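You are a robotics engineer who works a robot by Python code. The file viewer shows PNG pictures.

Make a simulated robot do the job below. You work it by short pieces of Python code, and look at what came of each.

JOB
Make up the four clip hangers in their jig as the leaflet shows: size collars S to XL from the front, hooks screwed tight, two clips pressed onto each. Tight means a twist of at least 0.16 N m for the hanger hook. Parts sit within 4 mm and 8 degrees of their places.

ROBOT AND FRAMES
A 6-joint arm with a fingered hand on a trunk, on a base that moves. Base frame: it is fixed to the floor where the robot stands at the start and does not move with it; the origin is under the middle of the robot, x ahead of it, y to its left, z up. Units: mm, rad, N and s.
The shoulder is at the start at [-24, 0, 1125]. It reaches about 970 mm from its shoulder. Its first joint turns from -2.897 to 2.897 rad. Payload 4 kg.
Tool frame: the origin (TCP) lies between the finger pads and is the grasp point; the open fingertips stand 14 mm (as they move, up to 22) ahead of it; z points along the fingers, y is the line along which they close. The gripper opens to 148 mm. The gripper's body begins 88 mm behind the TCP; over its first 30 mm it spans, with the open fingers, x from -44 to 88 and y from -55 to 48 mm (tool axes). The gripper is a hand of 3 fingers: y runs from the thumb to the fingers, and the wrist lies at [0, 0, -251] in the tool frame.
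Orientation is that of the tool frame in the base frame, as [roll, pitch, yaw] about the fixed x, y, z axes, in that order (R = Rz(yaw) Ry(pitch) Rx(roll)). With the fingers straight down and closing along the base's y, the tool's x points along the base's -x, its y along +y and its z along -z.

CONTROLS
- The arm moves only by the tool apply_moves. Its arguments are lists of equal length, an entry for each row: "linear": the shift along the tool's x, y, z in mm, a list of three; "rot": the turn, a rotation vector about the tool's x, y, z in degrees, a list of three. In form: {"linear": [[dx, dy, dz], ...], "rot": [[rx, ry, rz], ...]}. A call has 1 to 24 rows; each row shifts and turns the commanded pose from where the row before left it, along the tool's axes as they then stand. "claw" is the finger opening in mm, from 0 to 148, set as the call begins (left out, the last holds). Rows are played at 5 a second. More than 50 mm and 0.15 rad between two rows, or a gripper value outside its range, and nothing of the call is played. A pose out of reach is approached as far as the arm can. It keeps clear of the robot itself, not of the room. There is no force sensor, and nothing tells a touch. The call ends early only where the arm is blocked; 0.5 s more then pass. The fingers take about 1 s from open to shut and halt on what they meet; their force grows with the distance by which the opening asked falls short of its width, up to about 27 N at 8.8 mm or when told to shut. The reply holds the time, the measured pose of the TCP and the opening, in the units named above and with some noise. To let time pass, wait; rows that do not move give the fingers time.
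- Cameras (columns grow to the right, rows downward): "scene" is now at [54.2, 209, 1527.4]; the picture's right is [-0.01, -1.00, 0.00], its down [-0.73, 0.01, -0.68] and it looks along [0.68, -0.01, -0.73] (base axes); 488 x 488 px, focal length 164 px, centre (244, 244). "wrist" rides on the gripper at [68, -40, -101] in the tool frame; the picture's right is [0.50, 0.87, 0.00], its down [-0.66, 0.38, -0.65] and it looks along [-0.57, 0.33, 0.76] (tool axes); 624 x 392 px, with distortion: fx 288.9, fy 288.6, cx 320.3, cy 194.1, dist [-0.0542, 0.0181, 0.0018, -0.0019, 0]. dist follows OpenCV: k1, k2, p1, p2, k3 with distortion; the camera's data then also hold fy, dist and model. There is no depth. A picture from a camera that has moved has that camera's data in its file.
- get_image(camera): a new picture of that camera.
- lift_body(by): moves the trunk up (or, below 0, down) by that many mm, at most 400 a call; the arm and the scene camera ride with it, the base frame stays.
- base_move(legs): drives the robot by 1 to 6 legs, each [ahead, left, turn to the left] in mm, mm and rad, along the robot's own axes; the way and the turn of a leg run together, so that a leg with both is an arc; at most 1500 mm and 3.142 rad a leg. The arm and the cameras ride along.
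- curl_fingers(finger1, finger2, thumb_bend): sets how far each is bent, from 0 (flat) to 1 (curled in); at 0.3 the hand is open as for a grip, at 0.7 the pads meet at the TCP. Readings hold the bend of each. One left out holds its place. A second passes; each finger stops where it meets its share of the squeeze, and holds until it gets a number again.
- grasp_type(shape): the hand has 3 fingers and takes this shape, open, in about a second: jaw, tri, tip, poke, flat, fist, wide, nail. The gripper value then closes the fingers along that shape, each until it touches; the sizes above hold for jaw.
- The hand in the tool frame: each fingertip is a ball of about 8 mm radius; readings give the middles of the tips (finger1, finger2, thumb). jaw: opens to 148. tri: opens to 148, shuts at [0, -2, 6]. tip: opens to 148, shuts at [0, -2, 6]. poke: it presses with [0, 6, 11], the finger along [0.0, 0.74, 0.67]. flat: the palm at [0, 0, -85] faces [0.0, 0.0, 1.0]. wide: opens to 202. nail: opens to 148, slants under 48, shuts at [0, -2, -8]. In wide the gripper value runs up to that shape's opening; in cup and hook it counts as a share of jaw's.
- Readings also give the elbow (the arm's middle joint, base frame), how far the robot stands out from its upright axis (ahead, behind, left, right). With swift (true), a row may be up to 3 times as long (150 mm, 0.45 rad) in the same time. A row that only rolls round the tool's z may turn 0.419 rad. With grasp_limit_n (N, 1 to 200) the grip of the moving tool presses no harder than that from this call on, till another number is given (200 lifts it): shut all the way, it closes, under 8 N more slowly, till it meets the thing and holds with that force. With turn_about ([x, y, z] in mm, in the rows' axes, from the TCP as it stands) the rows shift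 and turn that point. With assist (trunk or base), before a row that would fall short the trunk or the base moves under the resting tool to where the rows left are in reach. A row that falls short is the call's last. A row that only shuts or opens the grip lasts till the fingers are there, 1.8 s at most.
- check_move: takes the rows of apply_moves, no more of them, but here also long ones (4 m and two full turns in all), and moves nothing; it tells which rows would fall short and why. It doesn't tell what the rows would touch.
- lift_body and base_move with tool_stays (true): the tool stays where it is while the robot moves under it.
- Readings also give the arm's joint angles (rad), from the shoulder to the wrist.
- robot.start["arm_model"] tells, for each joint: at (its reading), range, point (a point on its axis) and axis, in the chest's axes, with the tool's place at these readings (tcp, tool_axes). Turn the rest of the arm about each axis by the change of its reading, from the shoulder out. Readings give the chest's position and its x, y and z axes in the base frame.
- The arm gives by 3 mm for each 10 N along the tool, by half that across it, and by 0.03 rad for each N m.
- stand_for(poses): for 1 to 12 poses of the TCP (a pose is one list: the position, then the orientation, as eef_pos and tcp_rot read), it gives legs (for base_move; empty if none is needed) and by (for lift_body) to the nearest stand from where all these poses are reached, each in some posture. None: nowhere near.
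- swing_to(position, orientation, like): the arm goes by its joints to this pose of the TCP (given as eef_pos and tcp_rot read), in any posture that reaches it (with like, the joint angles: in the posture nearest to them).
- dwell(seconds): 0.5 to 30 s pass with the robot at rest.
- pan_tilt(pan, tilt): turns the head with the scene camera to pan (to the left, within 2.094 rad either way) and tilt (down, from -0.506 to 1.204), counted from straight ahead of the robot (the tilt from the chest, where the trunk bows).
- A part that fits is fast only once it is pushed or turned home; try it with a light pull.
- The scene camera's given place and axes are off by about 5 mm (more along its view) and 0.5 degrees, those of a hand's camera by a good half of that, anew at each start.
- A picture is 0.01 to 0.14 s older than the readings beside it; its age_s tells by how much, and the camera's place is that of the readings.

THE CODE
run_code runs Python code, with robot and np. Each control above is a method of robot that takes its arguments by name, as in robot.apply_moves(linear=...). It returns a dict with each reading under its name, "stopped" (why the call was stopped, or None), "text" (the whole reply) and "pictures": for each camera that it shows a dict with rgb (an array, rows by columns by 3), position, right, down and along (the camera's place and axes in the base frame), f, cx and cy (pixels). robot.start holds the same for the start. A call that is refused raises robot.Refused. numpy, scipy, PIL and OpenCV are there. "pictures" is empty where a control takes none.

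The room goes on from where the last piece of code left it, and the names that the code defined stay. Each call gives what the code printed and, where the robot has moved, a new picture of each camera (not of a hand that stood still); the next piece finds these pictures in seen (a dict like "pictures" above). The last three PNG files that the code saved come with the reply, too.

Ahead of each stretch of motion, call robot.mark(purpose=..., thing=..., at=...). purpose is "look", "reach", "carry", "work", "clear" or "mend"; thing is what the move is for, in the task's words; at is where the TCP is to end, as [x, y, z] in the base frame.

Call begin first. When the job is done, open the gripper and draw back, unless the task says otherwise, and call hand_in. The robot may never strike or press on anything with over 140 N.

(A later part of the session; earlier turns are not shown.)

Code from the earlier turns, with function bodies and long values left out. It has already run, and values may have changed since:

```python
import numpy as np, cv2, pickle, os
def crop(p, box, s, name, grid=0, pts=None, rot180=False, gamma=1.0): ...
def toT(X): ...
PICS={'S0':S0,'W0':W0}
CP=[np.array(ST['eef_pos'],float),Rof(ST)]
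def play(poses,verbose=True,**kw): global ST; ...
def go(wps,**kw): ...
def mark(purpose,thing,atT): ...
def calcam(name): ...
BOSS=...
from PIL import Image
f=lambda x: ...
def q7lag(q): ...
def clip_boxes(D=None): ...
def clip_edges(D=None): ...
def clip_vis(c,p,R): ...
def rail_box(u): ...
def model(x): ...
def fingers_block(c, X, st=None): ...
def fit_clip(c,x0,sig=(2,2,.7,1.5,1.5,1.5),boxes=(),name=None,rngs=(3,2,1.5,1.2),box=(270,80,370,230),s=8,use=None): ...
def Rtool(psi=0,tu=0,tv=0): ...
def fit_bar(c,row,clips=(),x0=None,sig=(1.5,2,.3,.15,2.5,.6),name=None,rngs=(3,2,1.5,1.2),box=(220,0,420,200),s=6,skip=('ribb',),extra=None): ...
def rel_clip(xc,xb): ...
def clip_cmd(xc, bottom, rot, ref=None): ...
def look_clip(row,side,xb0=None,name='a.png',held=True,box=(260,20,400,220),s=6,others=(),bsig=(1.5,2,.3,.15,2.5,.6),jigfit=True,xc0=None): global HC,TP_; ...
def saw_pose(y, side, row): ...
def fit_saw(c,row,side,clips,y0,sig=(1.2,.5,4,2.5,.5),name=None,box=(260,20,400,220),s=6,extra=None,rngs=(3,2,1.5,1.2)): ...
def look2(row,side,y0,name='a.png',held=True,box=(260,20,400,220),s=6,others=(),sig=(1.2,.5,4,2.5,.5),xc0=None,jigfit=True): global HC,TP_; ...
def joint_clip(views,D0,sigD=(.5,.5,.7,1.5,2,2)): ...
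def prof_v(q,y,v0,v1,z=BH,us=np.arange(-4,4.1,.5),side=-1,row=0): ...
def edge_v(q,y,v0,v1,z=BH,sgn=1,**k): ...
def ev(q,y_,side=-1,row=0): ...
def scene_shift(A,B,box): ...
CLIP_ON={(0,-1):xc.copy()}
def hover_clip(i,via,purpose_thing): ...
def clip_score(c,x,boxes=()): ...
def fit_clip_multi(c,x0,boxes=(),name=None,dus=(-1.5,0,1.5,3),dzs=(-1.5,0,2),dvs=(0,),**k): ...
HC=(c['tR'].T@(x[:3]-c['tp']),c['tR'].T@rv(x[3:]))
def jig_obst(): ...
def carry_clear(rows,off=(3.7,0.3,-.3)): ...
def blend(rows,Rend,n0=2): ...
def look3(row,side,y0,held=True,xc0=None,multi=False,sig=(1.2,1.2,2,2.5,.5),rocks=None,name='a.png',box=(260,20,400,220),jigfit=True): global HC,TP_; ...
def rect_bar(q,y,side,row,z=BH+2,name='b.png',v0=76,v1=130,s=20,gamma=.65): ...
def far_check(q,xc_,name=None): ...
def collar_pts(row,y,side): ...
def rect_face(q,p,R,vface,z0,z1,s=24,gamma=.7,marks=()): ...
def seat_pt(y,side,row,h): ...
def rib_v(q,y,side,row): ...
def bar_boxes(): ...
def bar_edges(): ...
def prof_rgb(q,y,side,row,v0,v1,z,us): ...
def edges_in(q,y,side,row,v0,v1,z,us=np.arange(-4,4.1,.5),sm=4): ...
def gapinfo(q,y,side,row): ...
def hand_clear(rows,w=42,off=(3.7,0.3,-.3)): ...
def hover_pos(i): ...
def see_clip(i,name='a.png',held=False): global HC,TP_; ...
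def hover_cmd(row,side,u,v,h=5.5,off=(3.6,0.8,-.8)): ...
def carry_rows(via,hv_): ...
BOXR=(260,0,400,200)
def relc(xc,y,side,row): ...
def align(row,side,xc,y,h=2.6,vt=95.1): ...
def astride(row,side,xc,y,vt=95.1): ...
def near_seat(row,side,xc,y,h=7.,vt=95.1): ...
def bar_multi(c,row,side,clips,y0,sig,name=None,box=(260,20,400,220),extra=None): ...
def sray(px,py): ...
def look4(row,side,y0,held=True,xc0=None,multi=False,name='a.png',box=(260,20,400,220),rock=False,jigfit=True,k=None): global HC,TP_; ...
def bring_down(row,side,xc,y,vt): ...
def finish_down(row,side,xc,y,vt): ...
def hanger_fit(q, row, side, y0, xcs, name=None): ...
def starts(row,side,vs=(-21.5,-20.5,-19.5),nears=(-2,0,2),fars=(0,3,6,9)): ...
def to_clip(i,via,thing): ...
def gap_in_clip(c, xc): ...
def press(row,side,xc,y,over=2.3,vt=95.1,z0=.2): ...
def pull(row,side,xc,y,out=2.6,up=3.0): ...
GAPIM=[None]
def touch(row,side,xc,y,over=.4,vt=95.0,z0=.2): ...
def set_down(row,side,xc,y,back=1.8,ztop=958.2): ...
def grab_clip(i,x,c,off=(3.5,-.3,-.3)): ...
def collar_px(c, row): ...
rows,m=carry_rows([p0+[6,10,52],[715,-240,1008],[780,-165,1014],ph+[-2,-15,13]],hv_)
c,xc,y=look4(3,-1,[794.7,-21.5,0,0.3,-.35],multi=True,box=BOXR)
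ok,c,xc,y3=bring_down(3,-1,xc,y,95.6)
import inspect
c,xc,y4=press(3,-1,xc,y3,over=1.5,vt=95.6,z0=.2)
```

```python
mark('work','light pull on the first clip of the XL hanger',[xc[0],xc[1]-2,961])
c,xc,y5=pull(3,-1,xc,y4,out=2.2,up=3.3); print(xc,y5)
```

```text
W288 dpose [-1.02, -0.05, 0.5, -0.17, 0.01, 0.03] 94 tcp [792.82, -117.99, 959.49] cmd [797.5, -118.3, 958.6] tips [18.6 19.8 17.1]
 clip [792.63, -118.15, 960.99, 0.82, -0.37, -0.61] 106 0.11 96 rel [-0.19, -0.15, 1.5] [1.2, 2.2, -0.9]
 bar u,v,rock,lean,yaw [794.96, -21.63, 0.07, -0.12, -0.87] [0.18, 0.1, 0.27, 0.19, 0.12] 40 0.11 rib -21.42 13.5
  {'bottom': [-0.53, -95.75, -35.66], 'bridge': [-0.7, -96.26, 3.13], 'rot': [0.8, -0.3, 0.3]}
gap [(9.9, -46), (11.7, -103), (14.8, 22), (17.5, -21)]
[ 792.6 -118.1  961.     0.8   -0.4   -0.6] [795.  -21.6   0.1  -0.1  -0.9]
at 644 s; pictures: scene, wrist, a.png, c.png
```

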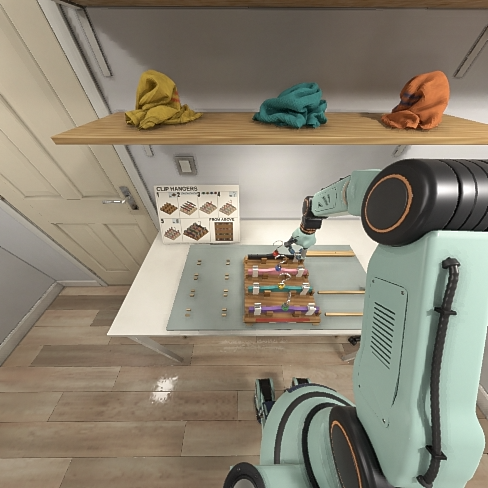

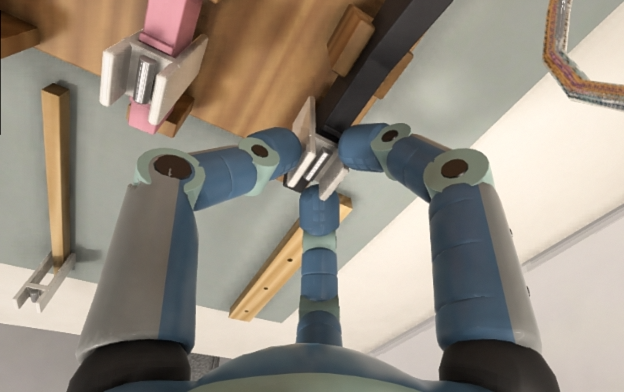

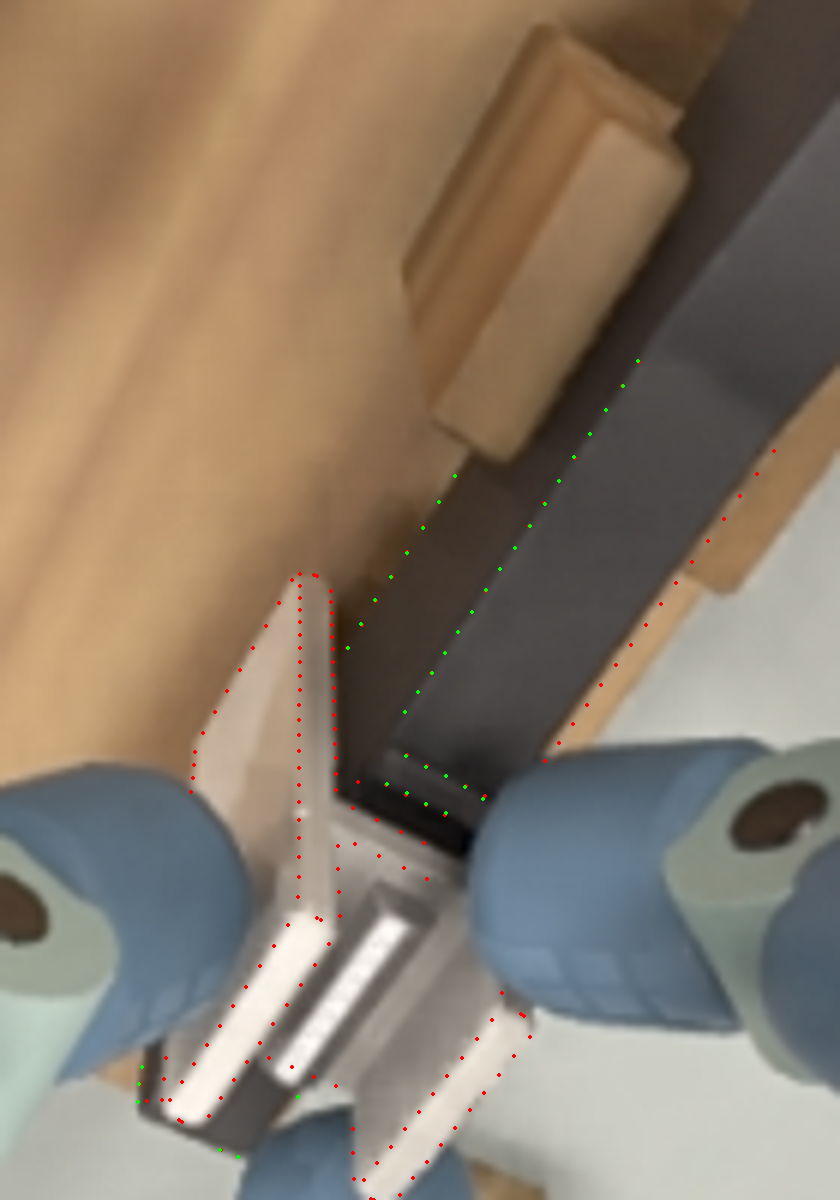

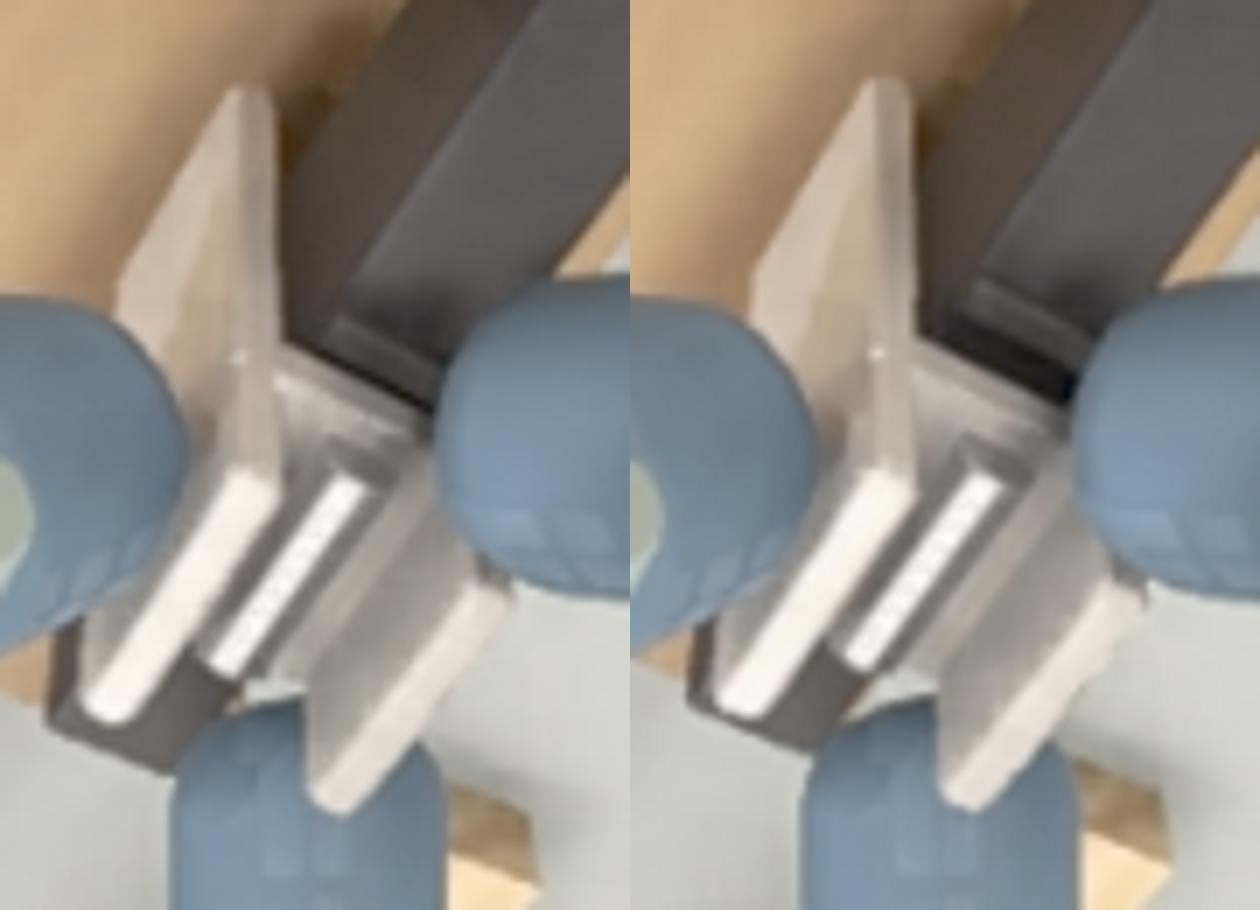

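```python
p0=toT(CP[0])
mark('mend','lift the freed clip clear and press it home again (XL hanger)',[792.8,-117,968])
go([(p0+[.3,.9,7.5],None,15,1)],verbose=False)
c,xc,y=look4(3,-1,np.array([794.7,-21.5,0,-.1,-.8]),box=BOXR,multi=True); print(xc,y, toT(CP[0]))
```

```text
W289 dpose [-1.13, 0.82, 0.77, -0.11, 0.05, 0.03] 96 tcp [792.9, -117.95, 967.44] cmd [797.8, -117.4, 966.1] tips [18.6 19.8 17.1]
 clip [792.55, -118.1, 969.07, 0.13, -1.01, 0.05] 107 0.18 101 rel [-0.35, -0.15, 1.63] [0.6, 1.6, -0.2]
 bar u,v,rock,lean,yaw [794.81, -21.53, 0.0, -0.28, -0.71] [0.2, 0.04, 0.02, 0.2, 0.14] 44 0.08 rib -21.5 18.4
  {'bottom': [-0.08, -96.45, -27.61], 'bridge': [-0.57, -96.54, 11.18], 'rot': [0.1, -0.7, 0.8]}
[ 792.6 -118.1  969.1    0.1   -1.     0. ] [794.8 -21.5   0.   -0.3  -0.7] [ 797.8 -117.4  966.1]
at 645 s; pictures: scene, wrist, a.png
```

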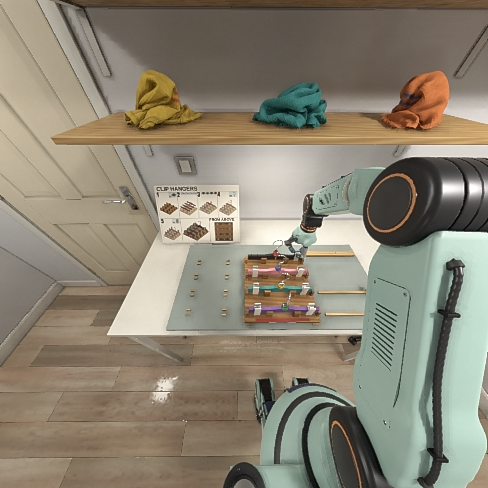

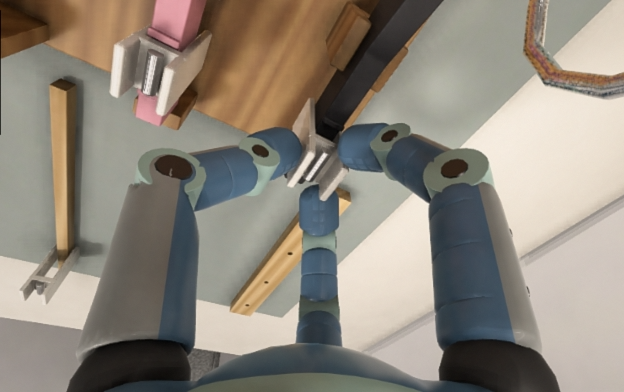

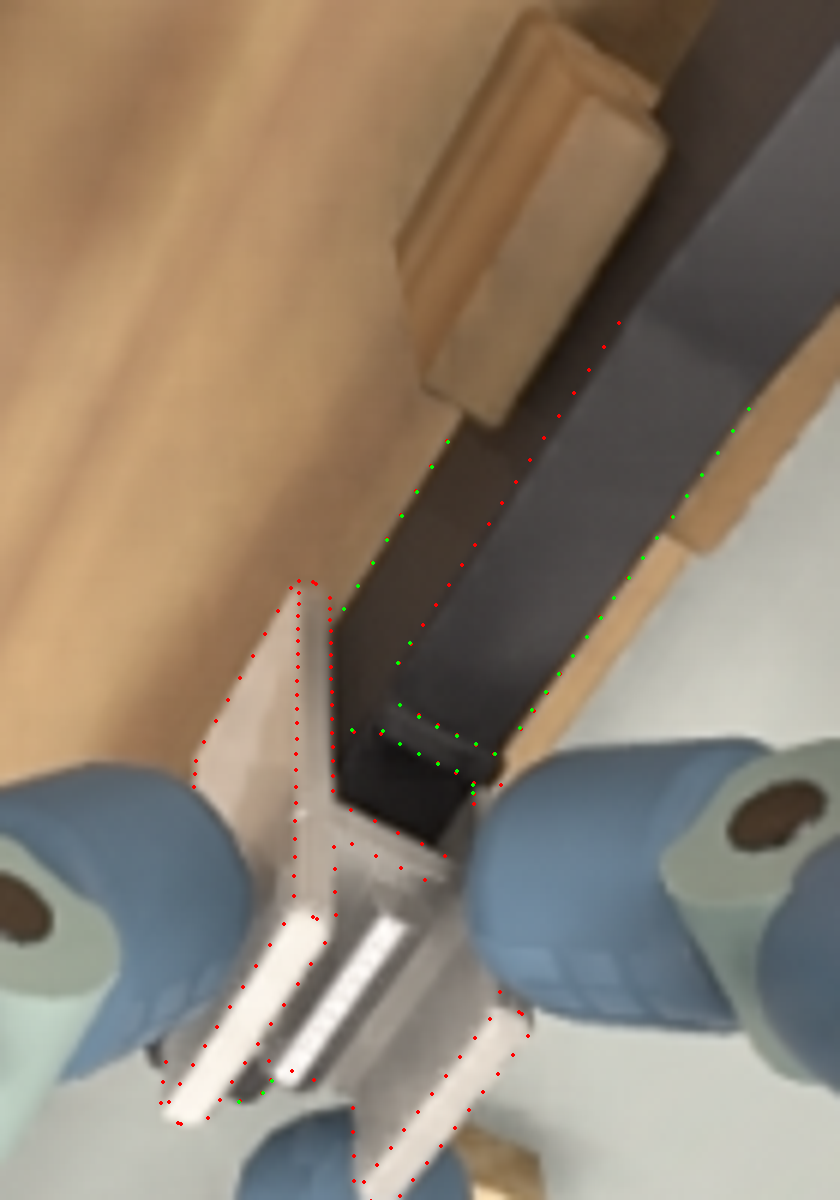

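```python
c,xc,y4=touch(3,-1,xc,y,over=.6,vt=95.2); print(xc,y4,toT(CP[0]))
crop(c,(275,85,365,215),7,'tmp.jpg',gamma=.6); GAPIM[0]=np.array(Image.open('tmp.jpg')); Image.fromarray(GAPIM[0]).save('c.png')
```

```text
W290 dpose [-1.11, 0.91, 0.34, -0.07, -0.03, -0.02] 98 tcp [793.87, -116.6, 955.94] cmd [797.9, -116.1, 954.5] tips [18.6 19.9 17.1]
 clip [793.4, -117.3, 957.69, 1.44, -1.02, -0.17] 108 0.19 97 rel [-0.47, -0.7, 1.75] [1.8, 1.7, -0.4]
 bar u,v,rock,lean,yaw [795.01, -20.07, -0.05, 0.78, -1.05] [0.18, 0.16, 0.1, 0.2, 0.11] 40 0.08 rib -19.83 7.5
  {'bottom': [1.33, -95.8, -39.12], 'bridge': [0.12, -96.83, -0.35], 'rot': [1.5, -1.8, 0.9]}
gap [(9.9, -51), (11.7, -73), (14.9, -20)]
[ 793.4 -117.3  957.7    1.4   -1.    -0.2] [795.  -20.1  -0.1   0.8  -1.1] [ 797.9 -116.1  954.5]
at 646 s; pictures: scene, wrist, a.png, c.png
```

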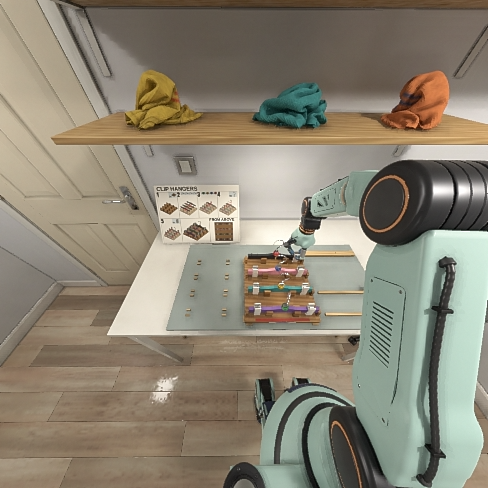

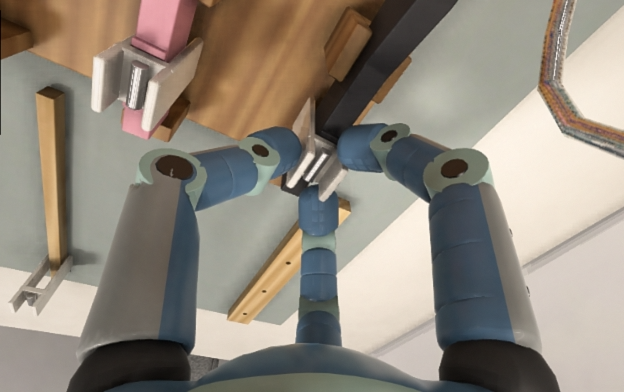

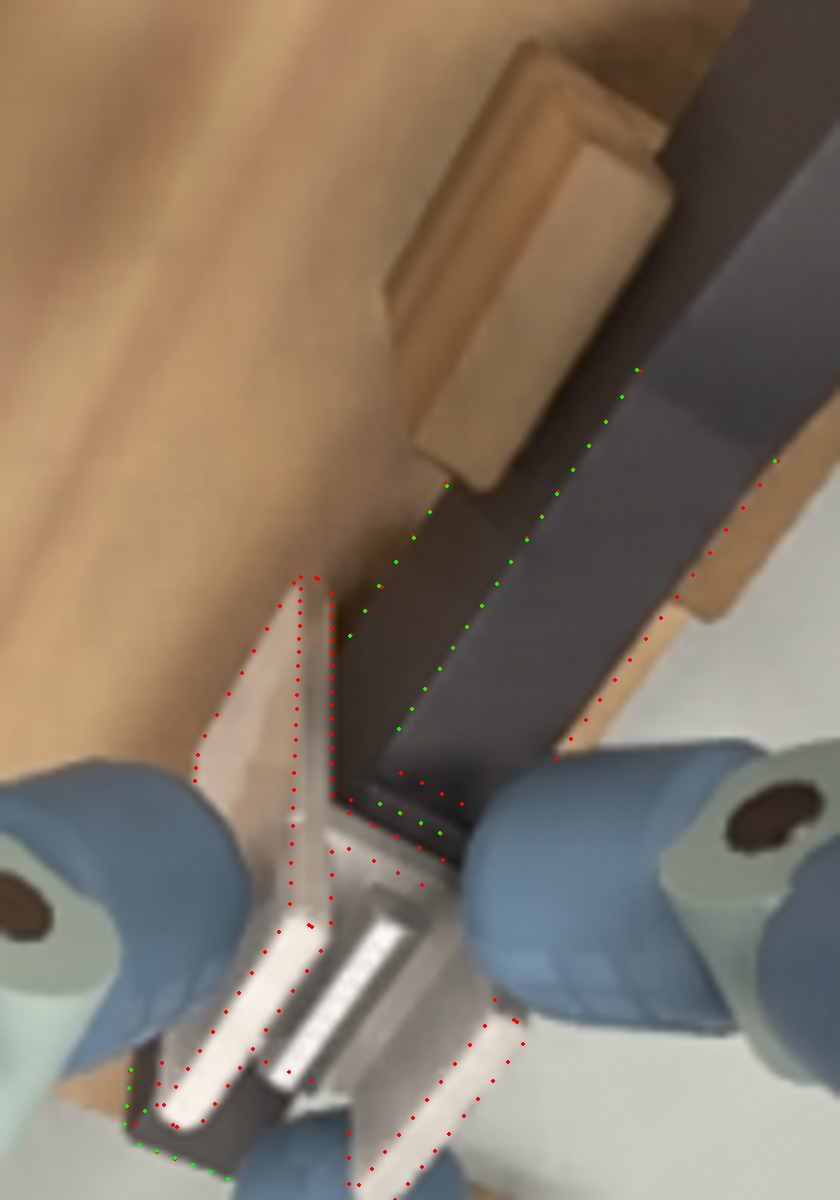

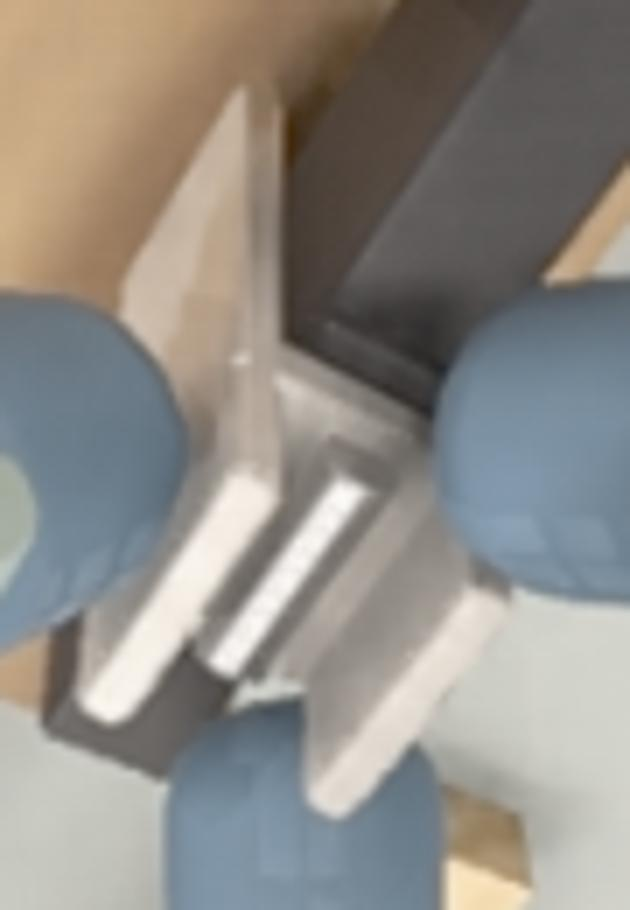

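```python
mark('work','light pull on the first clip of the XL hanger',[xc[0],xc[1]-2,961])
c,xc,y5=pull(3,-1,xc,y4,out=2.2,up=3.3); print(xc,y5)
```

```text
W291 dpose [-1.07, 0.39, 0.56, -0.12, -0.03, 0.04] 83 tcp [793.41, -118.58, 960.32] cmd [797.9, -118.3, 959.1] tips [18.6 20.2 17.1]
 clip [793.07, -119.01, 961.96, 0.84, -0.6, -0.05] 108 0.16 98 rel [-0.34, -0.43, 1.64] [1.2, 2.1, -0.3]
 bar u,v,rock,lean,yaw [794.6, -21.75, -0.02, -0.21, -0.74] [0.18, 0.13, 0.12, 0.21, 0.12] 47 0.12 rib -21.3 17.9
  {'bottom': [0.27, -96.44, -34.78], 'bridge': [0.02, -97.03, 4.01], 'rot': [0.9, -0.4, 0.7]}
gap [(9.9, -45), (11.7, -101), (16.0, 20), (18.6, -20)]
[ 793.1 -119.   962.     0.8   -0.6   -0.1] [794.6 -21.7  -0.   -0.2  -0.7]
at 647 s; pictures: scene, wrist, a.png, c.png
```

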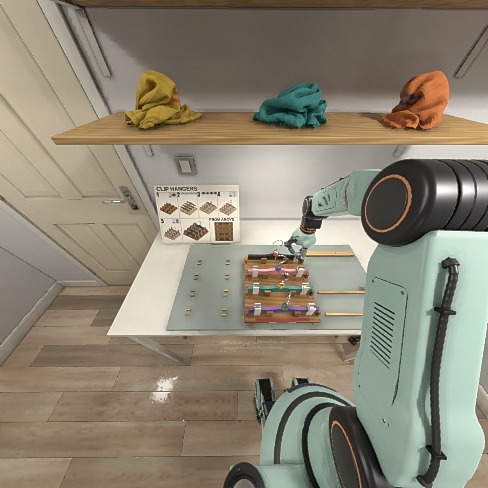

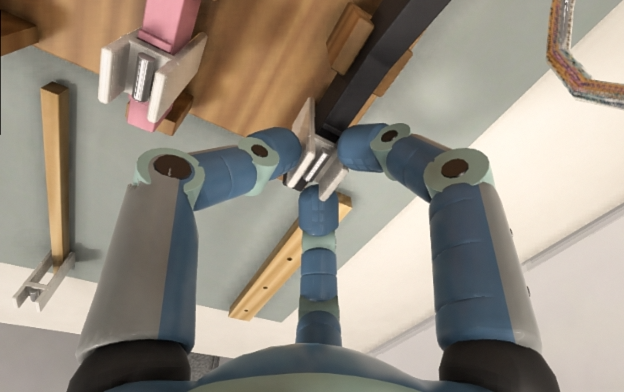

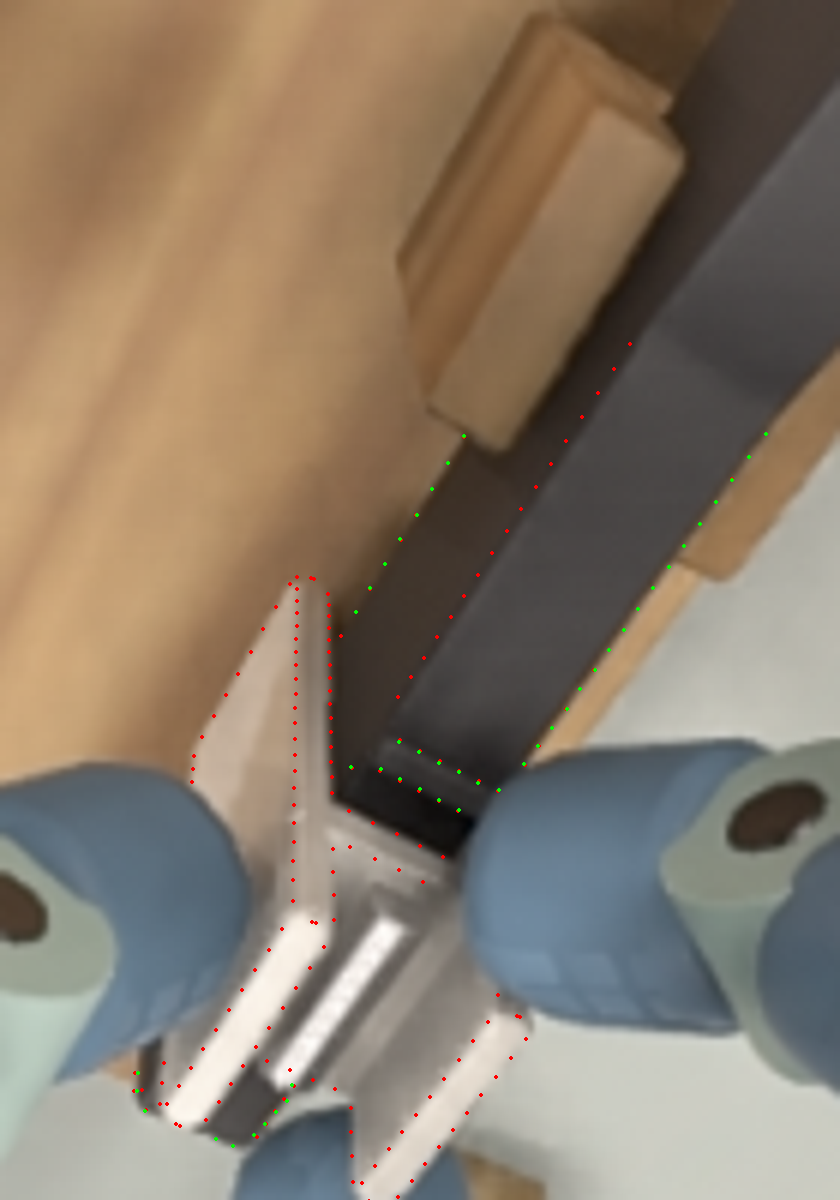

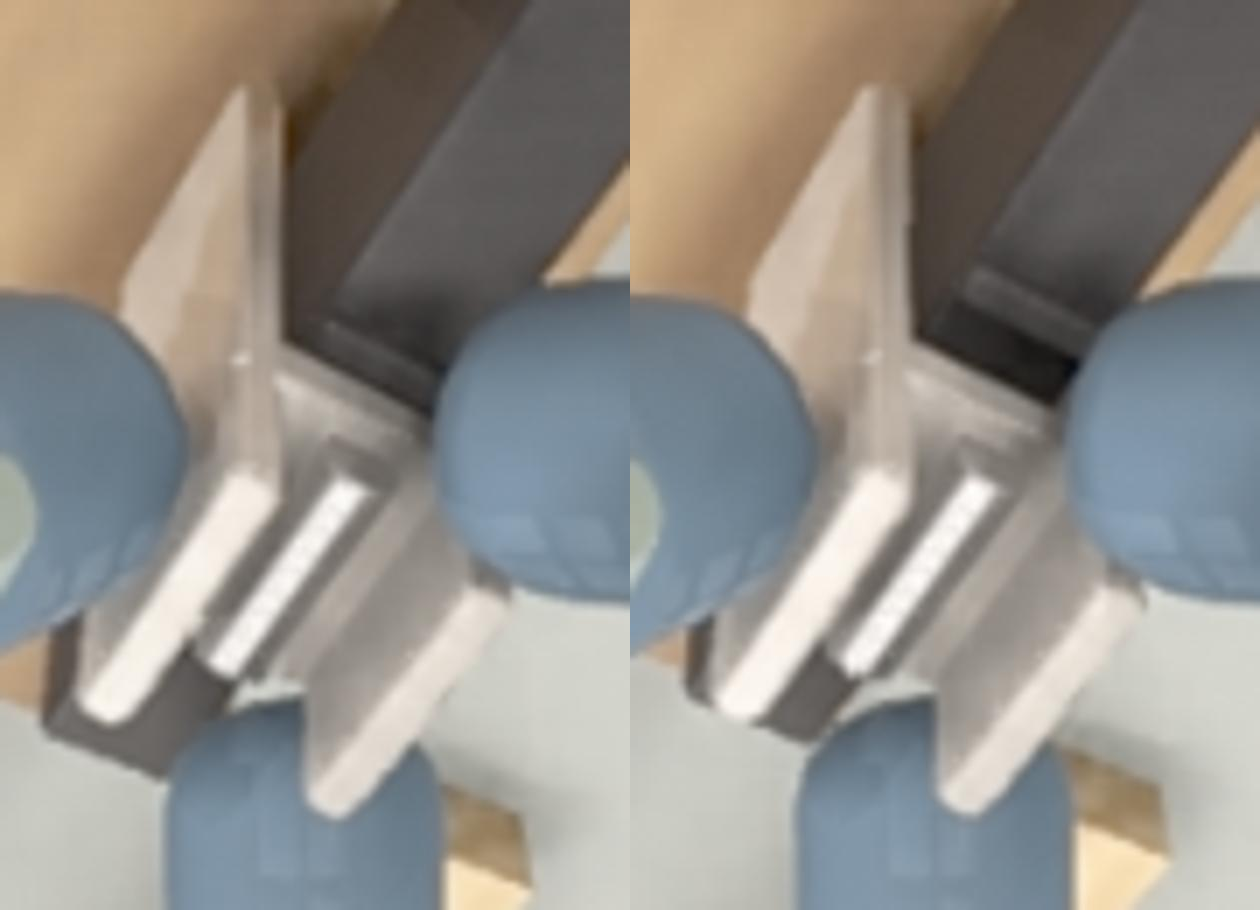

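```python
for i in range(205,292):
    k='W%d'%i
    if k not in PICS: continue
    cc=calcam(k); cm=toT(PICS[k]['cmd'][0]); st=PICS[k]['st']
    if cm[2]<972 and abs(cm[1])<140:
        print(k,'t',st['clock'],'cmd',np.round(cm,1).tolist(),'tp',np.round(cc['tp'],1).tolist(),'d',np.round(cc['tp']-cm,1).tolist(),'grip',st['grip_width'])
```

```text
W210 t 543.4 cmd [560.7, -115.6, 957.8] tp [557.1, -115.5, 958.1] d [-3.5, 0.1, 0.4] grip 24.7
W211 t 544.2 cmd [560.7, -116.6, 952.3] tp [556.9, -116.8, 953.3] d [-3.8, -0.2, 1.0] grip 25.0
W212 t 545.2 cmd [560.7, -115.8, 958.3] tp [557.1, -115.4, 958.6] d [-3.6, 0.3, 0.4] grip 25.0
W213 t 546.0 cmd [560.7, -109.3, 952.7] tp [556.7, -113.2, 955.0] d [-4.0, -3.9, 2.3] grip 24.6
W214 t 546.5 cmd [560.7, -109.3, 949.4] tp [556.8, -113.2, 954.4] d [-3.9, -4.0, 5.1] grip 25.0
W215 t 548.2 cmd [560.5, -113.8, 955.0] tp [556.1, -113.9, 955.5] d [-4.4, -0.1, 0.5] grip 45.1
W222 t 558.4 cmd [557.5, 75.1, 955.2] tp [554.1, 74.0, 956.0] d [-3.4, -1.1, 0.8] grip 23.2
W223 t 560.3 cmd [557.8, 76.7, 956.5] tp [554.1, 75.0, 956.8] d [-3.7, -1.7, 0.3] grip 32.5
W224 t 562.0 cmd [560.7, 76.9, 958.1] tp [557.1, 75.0, 958.8] d [-3.7, -1.9, 0.7] grip 21.6
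W225 t 562.9 cmd [560.1, 77.2, 954.3] tp [557.1, 76.3, 956.4] d [-3.0, -0.9, 2.1] grip 21.7
W226 t 563.9 cmd [559.5, 70.4, 952.3] tp [556.0, 73.8, 956.8] d [-3.5, 3.4, 4.5] grip 20.6
W227 t 565.9 cmd [562.7, 74.8, 956.5] tp [560.2, 75.2, 957.7] d [-2.5, 0.4, 1.2] grip 38.7
W228 t 568.0 cmd [562.2, 73.6, 959.3] tp [558.9, 74.3, 959.6] d [-3.3, 0.7, 0.3] grip 24.4
W229 t 568.8 cmd [562.4, 73.4, 968.3] tp [559.2, 74.2, 969.2] d [-3.2, 0.8, 0.9] grip 24.5
W230 t 569.6 cmd [562.4, 74.8, 953.3] tp [559.3, 75.4, 953.9] d [-3.1, 0.7, 0.6] grip 24.9
W231 t 570.6 cmd [562.4, 74.3, 959.3] tp [559.0, 74.2, 959.4] d [-3.4, -0.0, 0.1] grip 24.9
W232 t 571.5 cmd [562.4, 69.1, 950.7] tp [559.6, 72.1, 954.6] d [-2.8, 3.0, 3.8] grip 24.5
W233 t 572.2 cmd [562.4, 73.4, 959.5] tp [559.4, 73.3, 960.3] d [-3.0, -0.1, 0.8] grip 24.6
W234 t 573.1 cmd [562.4, 77.7, 956.9] tp [559.1, 74.7, 958.3] d [-3.3, -2.9, 1.4] grip 24.6
W235 t 574.9 cmd [562.4, 74.5, 955.7] tp [559.9, 72.8, 957.4] d [-2.4, -1.6, 1.7] grip 41.5
W242 t 585.4 cmd [638.5, -115.9, 961.3] tp [634.9, -115.5, 962.4] d [-3.5, 0.4, 1.2] grip 23.4
W243 t 586.2 cmd [638.5, -116.4, 952.3] tp [635.0, -116.0, 954.0] d [-3.6, 0.4, 1.6] grip 24.2
W244 t 587.0 cmd [638.5, -119.4, 957.6] tp [634.9, -117.1, 958.1] d [-3.6, 2.3, 0.5] grip 24.4
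W245 t 588.8 cmd [638.5, -117.1, 955.1] tp [635.3, -116.2, 955.6] d [-3.2, 0.9, 0.6] grip 42.6
W253 t 600.0 cmd [637.9, 73.5, 961.0] tp [633.4, 74.1, 962.0] d [-4.5, 0.7, 1.0] grip 22.7
W254 t 600.7 cmd [637.8, 72.6, 952.9] tp [633.3, 73.2, 954.9] d [-4.5, 0.5, 2.0] grip 22.7
W255 t 601.6 cmd [637.8, 76.2, 958.3] tp [633.1, 75.1, 958.7] d [-4.7, -1.2, 0.4] grip 23.0
W256 t 603.5 cmd [637.8, 74.0, 955.4] tp [634.2, 74.4, 956.2] d [-3.6, 0.4, 0.8] grip 42.7
W263 t 613.7 cmd [718.5, -116.7, 961.6] tp [714.7, -116.3, 962.7] d [-3.8, 0.5, 1.1] grip 23.4
W264 t 614.4 cmd [718.3, -116.9, 952.5] tp [714.1, -116.8, 954.5] d [-4.3, 0.1, 2.1] grip 22.9
W265 t 615.3 cmd [718.3, -119.5, 957.6] tp [713.8, -117.6, 958.5] d [-4.5, 2.0, 0.8] grip 23.1
W266 t 615.9 cmd [718.1, -116.9, 965.6] tp [712.8, -116.0, 966.2] d [-5.3, 0.9, 0.5] grip 23.2
W267 t 616.8 cmd [718.3, -116.9, 954.2] tp [713.7, -116.1, 955.5] d [-4.6, 0.9, 1.2] grip 23.2
W268 t 617.8 cmd [718.3, -119.9, 958.9] tp [713.4, -118.1, 959.2] d [-4.9, 1.8, 0.4] grip 23.3
W269 t 619.9 cmd [718.3, -118.1, 955.5] tp [713.3, -118.1, 956.4] d [-4.9, 0.0, 0.9] grip 42.0
W276 t 629.5 cmd [718.3, 73.4, 961.0] tp [714.7, 73.9, 962.8] d [-3.5, 0.4, 1.7] grip 22.4
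W277 t 630.2 cmd [718.3, 72.8, 952.8] tp [714.8, 73.5, 956.1] d [-3.5, 0.7, 3.3] grip 22.4
W278 t 631.1 cmd [718.3, 75.8, 957.0] tp [714.2, 75.1, 958.2] d [-4.1, -0.7, 1.2] grip 21.8
W279 t 632.9 cmd [718.3, 74.2, 955.2] tp [714.3, 73.9, 957.2] d [-4.0, -0.3, 2.0] grip 42.0
W286 t 643.0 cmd [797.5, -116.2, 963.5] tp [793.1, -116.6, 964.6] d [-4.3, -0.4, 1.1] grip 24.4
W287 t 643.6 cmd [797.5, -116.1, 954.1] tp [793.2, -116.9, 956.1] d [-4.3, -0.8, 2.0] grip 24.4
W288 t 644.5 cmd [797.5, -118.3, 958.6] tp [792.8, -118.0, 959.5] d [-4.7, 0.3, 0.8] grip 24.7
W289 t 645.2 cmd [797.8, -117.4, 966.1] tp [792.9, -117.9, 967.4] d [-4.9, -0.5, 1.3] grip 24.1
W290 t 645.9 cmd [797.9, -116.1, 954.5] tp [793.9, -116.6, 955.9] d [-4.1, -0.5, 1.5] grip 24.0
W291 t 646.8 cmd [797.9, -118.3, 959.1] tp [793.4, -118.6, 960.3] d [-4.5, -0.3, 1.2] grip 25.1
at 647 s; pictures: none, as the robot has not moved
```

```python
HC_save=(HC[0].copy(),HC[1].copy()); CO_save=dict(CLIP_ON)
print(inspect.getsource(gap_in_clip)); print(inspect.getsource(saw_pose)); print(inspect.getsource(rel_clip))
print(CLIP_ON); print(BOSS)
cases=[('W230',0,1),('W231',0,1),('W242',1,-1),('W243',1,-1),('W244',1,-1),('W254',1,1),('W255',1,1),('W263',2,-1),('W264',2,-1),('W265',2,-1),('W266',2,-1),('W267',2,-1),('W268',2,-1),('W277',2,1),('W278',2,1)]
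ims=[]
for k,row,side in cases:
    cc=calcam(k); x0=np.r_[cc['tp']+[0,0,3],0,0,0]
    y0=np.array([BOSS[row][0],-21,1.5,.3,-.3])
    try:
        c_,x_,y_=look4(row,side,y0,held=False,xc0=x0,multi=True,box=BOXR,rock=True,k=k,name='tmp.jpg'); print('   gap',gap_in_clip(c_,x_))
    except Exception as e: print(k,e)
HC=HC_save
```

```text
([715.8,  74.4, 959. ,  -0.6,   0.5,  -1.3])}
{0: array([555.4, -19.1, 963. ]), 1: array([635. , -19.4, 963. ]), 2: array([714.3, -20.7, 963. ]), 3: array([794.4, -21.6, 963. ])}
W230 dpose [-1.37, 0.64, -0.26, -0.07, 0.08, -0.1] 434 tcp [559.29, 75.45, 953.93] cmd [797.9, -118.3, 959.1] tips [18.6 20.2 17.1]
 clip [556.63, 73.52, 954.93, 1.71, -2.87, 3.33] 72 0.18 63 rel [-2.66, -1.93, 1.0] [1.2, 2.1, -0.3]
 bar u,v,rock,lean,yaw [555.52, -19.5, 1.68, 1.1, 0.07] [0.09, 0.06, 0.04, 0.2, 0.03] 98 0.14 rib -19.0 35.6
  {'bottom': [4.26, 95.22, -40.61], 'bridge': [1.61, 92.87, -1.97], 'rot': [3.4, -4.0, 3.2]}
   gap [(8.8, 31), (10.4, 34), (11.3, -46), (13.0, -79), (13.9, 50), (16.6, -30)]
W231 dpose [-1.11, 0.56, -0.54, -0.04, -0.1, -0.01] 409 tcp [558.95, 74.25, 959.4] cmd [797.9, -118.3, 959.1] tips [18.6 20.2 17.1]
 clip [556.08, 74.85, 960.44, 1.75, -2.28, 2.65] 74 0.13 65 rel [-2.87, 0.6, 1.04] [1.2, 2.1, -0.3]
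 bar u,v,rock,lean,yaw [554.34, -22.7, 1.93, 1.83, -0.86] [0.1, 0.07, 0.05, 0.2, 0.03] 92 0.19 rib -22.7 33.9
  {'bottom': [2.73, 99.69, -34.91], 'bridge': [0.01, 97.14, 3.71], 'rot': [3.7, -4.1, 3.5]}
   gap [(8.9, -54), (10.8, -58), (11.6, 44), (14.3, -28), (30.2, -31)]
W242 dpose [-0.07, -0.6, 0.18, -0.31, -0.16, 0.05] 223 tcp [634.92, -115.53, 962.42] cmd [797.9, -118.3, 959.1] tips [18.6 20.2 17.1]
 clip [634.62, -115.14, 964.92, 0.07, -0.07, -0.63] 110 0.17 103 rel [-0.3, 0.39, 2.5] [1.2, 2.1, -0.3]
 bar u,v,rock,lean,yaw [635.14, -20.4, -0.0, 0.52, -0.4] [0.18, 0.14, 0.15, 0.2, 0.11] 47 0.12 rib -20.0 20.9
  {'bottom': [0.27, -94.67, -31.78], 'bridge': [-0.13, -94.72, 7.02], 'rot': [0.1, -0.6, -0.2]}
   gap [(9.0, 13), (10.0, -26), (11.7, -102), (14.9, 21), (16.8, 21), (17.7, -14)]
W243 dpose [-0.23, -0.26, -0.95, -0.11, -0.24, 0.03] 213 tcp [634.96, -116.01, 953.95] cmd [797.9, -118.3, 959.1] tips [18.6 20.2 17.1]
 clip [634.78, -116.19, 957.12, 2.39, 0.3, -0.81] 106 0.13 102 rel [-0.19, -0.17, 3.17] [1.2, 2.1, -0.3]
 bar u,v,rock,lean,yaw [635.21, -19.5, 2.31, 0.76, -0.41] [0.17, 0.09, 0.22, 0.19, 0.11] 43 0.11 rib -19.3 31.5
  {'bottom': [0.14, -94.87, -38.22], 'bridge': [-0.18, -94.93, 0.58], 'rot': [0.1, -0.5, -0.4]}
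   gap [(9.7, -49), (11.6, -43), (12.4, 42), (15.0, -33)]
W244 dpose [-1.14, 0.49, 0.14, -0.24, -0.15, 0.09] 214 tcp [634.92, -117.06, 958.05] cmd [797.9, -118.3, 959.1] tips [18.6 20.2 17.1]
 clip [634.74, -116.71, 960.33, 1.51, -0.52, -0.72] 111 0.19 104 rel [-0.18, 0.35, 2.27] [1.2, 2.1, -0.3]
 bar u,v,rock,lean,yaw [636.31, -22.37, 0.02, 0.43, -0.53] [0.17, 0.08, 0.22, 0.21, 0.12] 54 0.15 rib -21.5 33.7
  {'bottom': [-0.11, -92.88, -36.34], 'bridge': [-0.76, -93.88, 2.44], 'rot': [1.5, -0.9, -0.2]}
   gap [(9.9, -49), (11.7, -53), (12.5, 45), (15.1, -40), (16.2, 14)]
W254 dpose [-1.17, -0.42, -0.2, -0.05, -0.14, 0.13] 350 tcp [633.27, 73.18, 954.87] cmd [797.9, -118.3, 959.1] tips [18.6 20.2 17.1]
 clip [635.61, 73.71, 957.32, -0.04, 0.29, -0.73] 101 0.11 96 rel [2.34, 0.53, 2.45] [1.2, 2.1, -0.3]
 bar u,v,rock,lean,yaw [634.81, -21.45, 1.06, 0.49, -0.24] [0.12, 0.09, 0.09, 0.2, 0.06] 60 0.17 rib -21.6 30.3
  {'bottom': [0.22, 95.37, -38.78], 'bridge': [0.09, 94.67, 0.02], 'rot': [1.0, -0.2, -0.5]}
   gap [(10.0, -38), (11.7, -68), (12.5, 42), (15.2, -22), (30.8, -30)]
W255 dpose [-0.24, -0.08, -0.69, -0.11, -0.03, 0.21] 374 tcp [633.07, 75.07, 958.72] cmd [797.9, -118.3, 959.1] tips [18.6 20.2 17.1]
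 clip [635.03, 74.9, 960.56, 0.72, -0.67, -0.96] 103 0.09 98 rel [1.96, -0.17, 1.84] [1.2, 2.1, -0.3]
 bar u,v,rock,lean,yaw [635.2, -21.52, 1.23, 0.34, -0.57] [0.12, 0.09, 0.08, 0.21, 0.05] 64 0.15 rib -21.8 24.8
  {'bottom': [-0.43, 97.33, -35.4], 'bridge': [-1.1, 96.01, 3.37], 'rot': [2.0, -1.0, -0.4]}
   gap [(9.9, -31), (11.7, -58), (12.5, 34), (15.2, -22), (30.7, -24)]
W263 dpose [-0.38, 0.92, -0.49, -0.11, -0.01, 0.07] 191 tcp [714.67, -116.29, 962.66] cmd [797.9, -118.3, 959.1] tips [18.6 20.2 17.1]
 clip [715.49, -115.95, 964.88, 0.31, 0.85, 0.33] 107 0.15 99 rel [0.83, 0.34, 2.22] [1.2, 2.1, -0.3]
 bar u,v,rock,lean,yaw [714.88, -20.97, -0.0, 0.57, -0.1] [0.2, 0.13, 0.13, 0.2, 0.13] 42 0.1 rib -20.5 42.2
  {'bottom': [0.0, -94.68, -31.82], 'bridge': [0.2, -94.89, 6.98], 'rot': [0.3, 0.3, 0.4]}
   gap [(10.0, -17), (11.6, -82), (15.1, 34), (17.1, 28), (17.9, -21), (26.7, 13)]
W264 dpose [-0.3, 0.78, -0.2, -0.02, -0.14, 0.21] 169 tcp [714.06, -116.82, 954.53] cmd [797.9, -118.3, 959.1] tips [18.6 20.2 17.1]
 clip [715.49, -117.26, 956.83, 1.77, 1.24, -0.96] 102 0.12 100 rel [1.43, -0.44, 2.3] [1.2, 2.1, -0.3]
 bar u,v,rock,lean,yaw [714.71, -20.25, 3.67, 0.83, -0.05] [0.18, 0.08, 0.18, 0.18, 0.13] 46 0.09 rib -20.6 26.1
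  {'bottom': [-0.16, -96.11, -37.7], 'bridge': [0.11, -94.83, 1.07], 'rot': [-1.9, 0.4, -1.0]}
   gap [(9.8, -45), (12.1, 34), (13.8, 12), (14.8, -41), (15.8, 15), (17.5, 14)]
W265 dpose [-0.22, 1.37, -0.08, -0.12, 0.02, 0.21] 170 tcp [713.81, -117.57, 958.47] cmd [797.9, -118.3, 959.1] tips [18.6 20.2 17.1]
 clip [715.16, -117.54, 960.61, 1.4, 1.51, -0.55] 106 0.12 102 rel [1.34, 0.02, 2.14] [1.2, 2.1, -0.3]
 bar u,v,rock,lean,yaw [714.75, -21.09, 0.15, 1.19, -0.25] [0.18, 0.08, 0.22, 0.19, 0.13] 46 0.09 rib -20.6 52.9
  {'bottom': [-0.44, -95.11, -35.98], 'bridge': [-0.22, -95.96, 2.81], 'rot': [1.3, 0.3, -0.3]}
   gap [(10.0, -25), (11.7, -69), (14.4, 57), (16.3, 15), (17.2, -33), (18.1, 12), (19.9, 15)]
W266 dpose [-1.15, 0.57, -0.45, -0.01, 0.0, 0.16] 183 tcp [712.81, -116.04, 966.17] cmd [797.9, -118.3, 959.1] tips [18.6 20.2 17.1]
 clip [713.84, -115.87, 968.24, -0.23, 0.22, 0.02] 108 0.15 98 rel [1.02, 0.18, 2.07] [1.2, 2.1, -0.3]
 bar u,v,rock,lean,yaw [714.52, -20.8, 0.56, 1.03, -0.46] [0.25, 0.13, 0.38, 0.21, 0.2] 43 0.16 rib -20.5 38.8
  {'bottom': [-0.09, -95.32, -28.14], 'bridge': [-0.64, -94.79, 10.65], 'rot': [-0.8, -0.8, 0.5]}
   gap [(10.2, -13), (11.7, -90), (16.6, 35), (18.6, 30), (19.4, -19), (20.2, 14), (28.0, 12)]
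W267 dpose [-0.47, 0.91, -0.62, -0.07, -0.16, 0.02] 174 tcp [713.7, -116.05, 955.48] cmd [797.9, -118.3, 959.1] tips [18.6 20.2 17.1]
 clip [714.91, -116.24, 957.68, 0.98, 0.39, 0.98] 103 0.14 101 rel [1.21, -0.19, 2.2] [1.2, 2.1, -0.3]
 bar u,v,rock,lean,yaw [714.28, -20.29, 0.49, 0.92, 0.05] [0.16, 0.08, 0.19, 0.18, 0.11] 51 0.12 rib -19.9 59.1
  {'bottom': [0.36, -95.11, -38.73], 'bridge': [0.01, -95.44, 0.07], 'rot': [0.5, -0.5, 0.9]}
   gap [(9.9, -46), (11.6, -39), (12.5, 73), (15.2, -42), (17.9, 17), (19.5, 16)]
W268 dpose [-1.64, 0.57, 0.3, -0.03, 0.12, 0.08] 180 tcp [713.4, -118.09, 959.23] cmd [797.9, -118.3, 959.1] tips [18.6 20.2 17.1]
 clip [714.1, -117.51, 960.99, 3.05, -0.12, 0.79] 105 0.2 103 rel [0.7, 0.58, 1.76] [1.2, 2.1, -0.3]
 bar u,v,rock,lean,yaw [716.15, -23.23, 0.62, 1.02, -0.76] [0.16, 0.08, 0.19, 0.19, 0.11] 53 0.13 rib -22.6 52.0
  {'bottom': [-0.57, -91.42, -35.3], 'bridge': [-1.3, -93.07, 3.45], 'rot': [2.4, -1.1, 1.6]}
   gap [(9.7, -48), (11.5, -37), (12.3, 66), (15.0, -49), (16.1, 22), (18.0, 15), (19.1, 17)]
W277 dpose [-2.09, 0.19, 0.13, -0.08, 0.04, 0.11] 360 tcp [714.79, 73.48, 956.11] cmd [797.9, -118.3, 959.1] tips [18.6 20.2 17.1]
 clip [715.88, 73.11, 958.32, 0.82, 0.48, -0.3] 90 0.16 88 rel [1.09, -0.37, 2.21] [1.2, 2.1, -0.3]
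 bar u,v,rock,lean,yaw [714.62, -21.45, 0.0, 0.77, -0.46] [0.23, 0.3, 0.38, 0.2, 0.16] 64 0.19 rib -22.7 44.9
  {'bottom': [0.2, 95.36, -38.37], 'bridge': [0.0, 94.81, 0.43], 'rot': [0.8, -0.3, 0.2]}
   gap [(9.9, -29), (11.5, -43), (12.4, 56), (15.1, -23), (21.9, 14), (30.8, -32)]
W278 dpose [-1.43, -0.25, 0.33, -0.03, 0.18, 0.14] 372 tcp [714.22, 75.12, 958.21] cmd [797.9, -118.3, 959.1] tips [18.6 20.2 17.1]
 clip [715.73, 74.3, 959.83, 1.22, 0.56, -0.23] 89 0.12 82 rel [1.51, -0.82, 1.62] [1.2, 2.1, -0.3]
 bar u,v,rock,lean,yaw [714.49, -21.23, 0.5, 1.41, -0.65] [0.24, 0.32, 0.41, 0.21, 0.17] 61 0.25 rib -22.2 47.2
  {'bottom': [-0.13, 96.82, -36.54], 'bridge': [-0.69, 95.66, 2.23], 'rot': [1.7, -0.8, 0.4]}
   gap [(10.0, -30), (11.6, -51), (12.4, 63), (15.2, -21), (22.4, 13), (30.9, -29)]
at 647 s; pictures: none, as the robot has not moved
```

```python
cases=[('W210',0,-1),('W211',0,-1),('W212',0,-1),('W213',0,-1),('W214',0,-1),('W215',0,-1),('W224',0,1),('W225',0,1),('W226',0,1),('W227',0,1),('W228',0,1),('W229',0,1),('W230',0,1),('W231',0,1)]
ims=[]
for k,row,side in cases:
    cc=calcam(k); crop(cc,(270,80,370,220),3,'tmp.jpg',gamma=.7); im=Image.open('tmp.jpg').copy()
    from PIL import ImageDraw
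    ImageDraw.Draw(im).text((4,4),k,fill=(255,255,0)); ims.append(np.array(im))
Image.fromarray(np.vstack([np.hstack(ims[:7]),np.hstack(ims[7:])])).save('c.png')
for k,row,side in cases[:6]:
    cc=calcam(k); x0=np.r_[cc['tp']+[0,0,3],0,0,0]
    y0=np.array([BOSS[row][0],-21,1.5,.3,-.3])
    try:
        c_,x_,y_=look4(row,side,y0,held=False,xc0=x0,multi=True,box=BOXR,rock=True,k=k,name='tmp.jpg'); print('   gap',gap_in_clip(c_,x_))
    except Exception as e: print(k,e)
HC=HC_save
```

```text
W210 dpose [0.35, 0.62, 0.04, -0.27, -0.05, 0.01] 162 tcp [557.14, -115.48, 958.14] cmd [797.9, -118.3, 959.1] tips [18.6 20.2 17.1]
 clip [556.68, -115.07, 960.98, 1.74, 1.37, 0.41] 110 0.13 105 rel [-0.46, 0.41, 2.84] [1.2, 2.1, -0.3]
 bar u,v,rock,lean,yaw [554.82, -19.32, 0.04, 1.62, 0.27] [0.15, 0.06, 0.17, 0.19, 0.1] 62 0.2 rib -19.0 27.0
  {'bottom': [0.34, -94.07, -35.64], 'bridge': [0.17, -95.22, 3.14], 'rot': [1.7, -0.3, 0.2]}
   gap [(9.0, 18), (9.9, -28), (11.7, -86), (13.9, 35), (15.7, 12), (16.6, -22)]
W211 dpose [0.81, -0.71, -0.84, -0.23, -0.03, 0.02] 175 tcp [556.86, -116.77, 953.3] cmd [797.9, -118.3, 959.1] tips [18.6 20.2 17.1]
 clip [556.25, -117.11, 956.42, 4.47, 0.92, 0.55] 111 0.13 103 rel [-0.61, -0.33, 3.13] [1.2, 2.1, -0.3]
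 bar u,v,rock,lean,yaw [554.89, -19.04, 3.92, 1.34, 0.25] [0.17, 0.08, 0.18, 0.2, 0.11] 51 0.18 rib -19.4 29.2
  {'bottom': [0.3, -94.61, -37.89], 'bridge': [0.04, -94.98, 0.91], 'rot': [0.5, -0.4, 0.3]}
   gap [(8.8, 16), (9.8, -36), (11.8, -64), (12.7, 39), (15.3, -28)]
W212 dpose [-0.11, 1.25, 0.5, -0.15, -0.0, 0.1] 178 tcp [557.11, -115.43, 958.63] cmd [797.9, -118.3, 959.1] tips [18.6 20.2 17.1]
 clip [556.55, -114.89, 961.29, -0.24, 1.45, 0.44] 112 0.12 101 rel [-0.56, 0.54, 2.65] [1.2, 2.1, -0.3]
 bar u,v,rock,lean,yaw [555.9, -21.14, 0.0, 1.83, 0.09] [0.16, 0.21, 0.62, 0.2, 0.11] 50 0.16 rib -20.4 26.2
  {'bottom': [-0.6, -93.99, -35.42], 'bridge': [-0.86, -93.83, 3.38], 'rot': [-0.2, -0.4, 0.4]}
   gap [(9.0, 16), (10.0, -42), (11.7, -66), (12.6, 42), (15.2, -30)]
W213 dpose [-0.36, 0.09, -0.94, -0.22, 0.03, 0.01] 191 tcp [556.73, -113.19, 954.97] cmd [797.9, -118.3, 959.1] tips [18.6 20.2 17.1]
 clip [556.33, -114.05, 957.92, 0.52, 0.9, 0.27] 108 0.14 97 rel [-0.4, -0.87, 2.95] [1.2, 2.1, -0.3]
 bar u,v,rock,lean,yaw [555.51, -22.98, 0.57, 1.02, -0.1] [0.28, 0.5, 0.72, 0.21, 0.25] 38 0.25 rib -23.0 18.2
  {'bottom': [0.32, -90.69, -38.44], 'bridge': [0.24, -90.66, 0.36], 'rot': [-0.0, -0.1, 0.4]}
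   gap [(9.8, -36), (11.6, -52), (12.5, 33), (15.1, -23)]
W214 dpose [0.56, 0.02, -0.0, -0.21, -0.08, 0.02] 162 tcp [556.79, -113.23, 954.43] cmd [797.9, -118.3, 959.1] tips [18.6 20.2 17.1]
 clip [556.24, -114.02, 958.0, 0.79, 0.73, 0.26] 106 0.14 99 rel [-0.55, -0.79, 3.58] [1.2, 2.1, -0.3]
 bar u,v,rock,lean,yaw [555.47, -23.57, 0.0, 1.04, -0.03] [0.29, 0.28, 0.82, 0.21, 0.25] 36 0.23 rib -22.9 18.5
  {'bottom': [0.32, -89.68, -38.68], 'bridge': [0.12, -90.21, 0.11], 'rot': [0.8, -0.3, 0.3]}
   gap [(9.8, -43), (11.7, -52), (12.5, 36), (15.2, -22)]
W215 dpose [0.3, 0.71, -0.1, -0.15, 0.02, 0.06] 157 tcp [556.09, -113.92, 955.55] cmd [797.9, -118.3, 959.1] tips [18.6 20.2 17.1]
 clip [555.76, -114.23, 958.06, 0.36, 0.31, -0.42] 139 0.18 129 rel [-0.34, -0.31, 2.51] [1.2, 2.1, -0.3]
 bar u,v,rock,lean,yaw [554.53, -23.6, 0.85, 1.13, 0.48] [0.31, 0.25, 0.76, 0.2, 0.27] 47 0.17 rib -23.1 23.0
  {'bottom': [0.41, -90.47, -38.14], 'bridge': [-0.14, -90.13, 0.66], 'rot': [-0.5, -0.8, -0.9]}
   gap [(9.0, 12), (10.0, -52), (11.7, -58), (12.6, 53), (15.2, -41), (16.2, 28)]
at 647 s; pictures: none, as the robot has not moved
```

View c.png

```text
The path c.png is not an absolute path, it should start with `/`. Maybe you meant /c.png?
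```

```python
import os; print(os.getcwd()); Image.open('c.png').save('d.png')
```

```text
/workdir/runs/start0
at 647 s; pictures: none, as the robot has not moved
```

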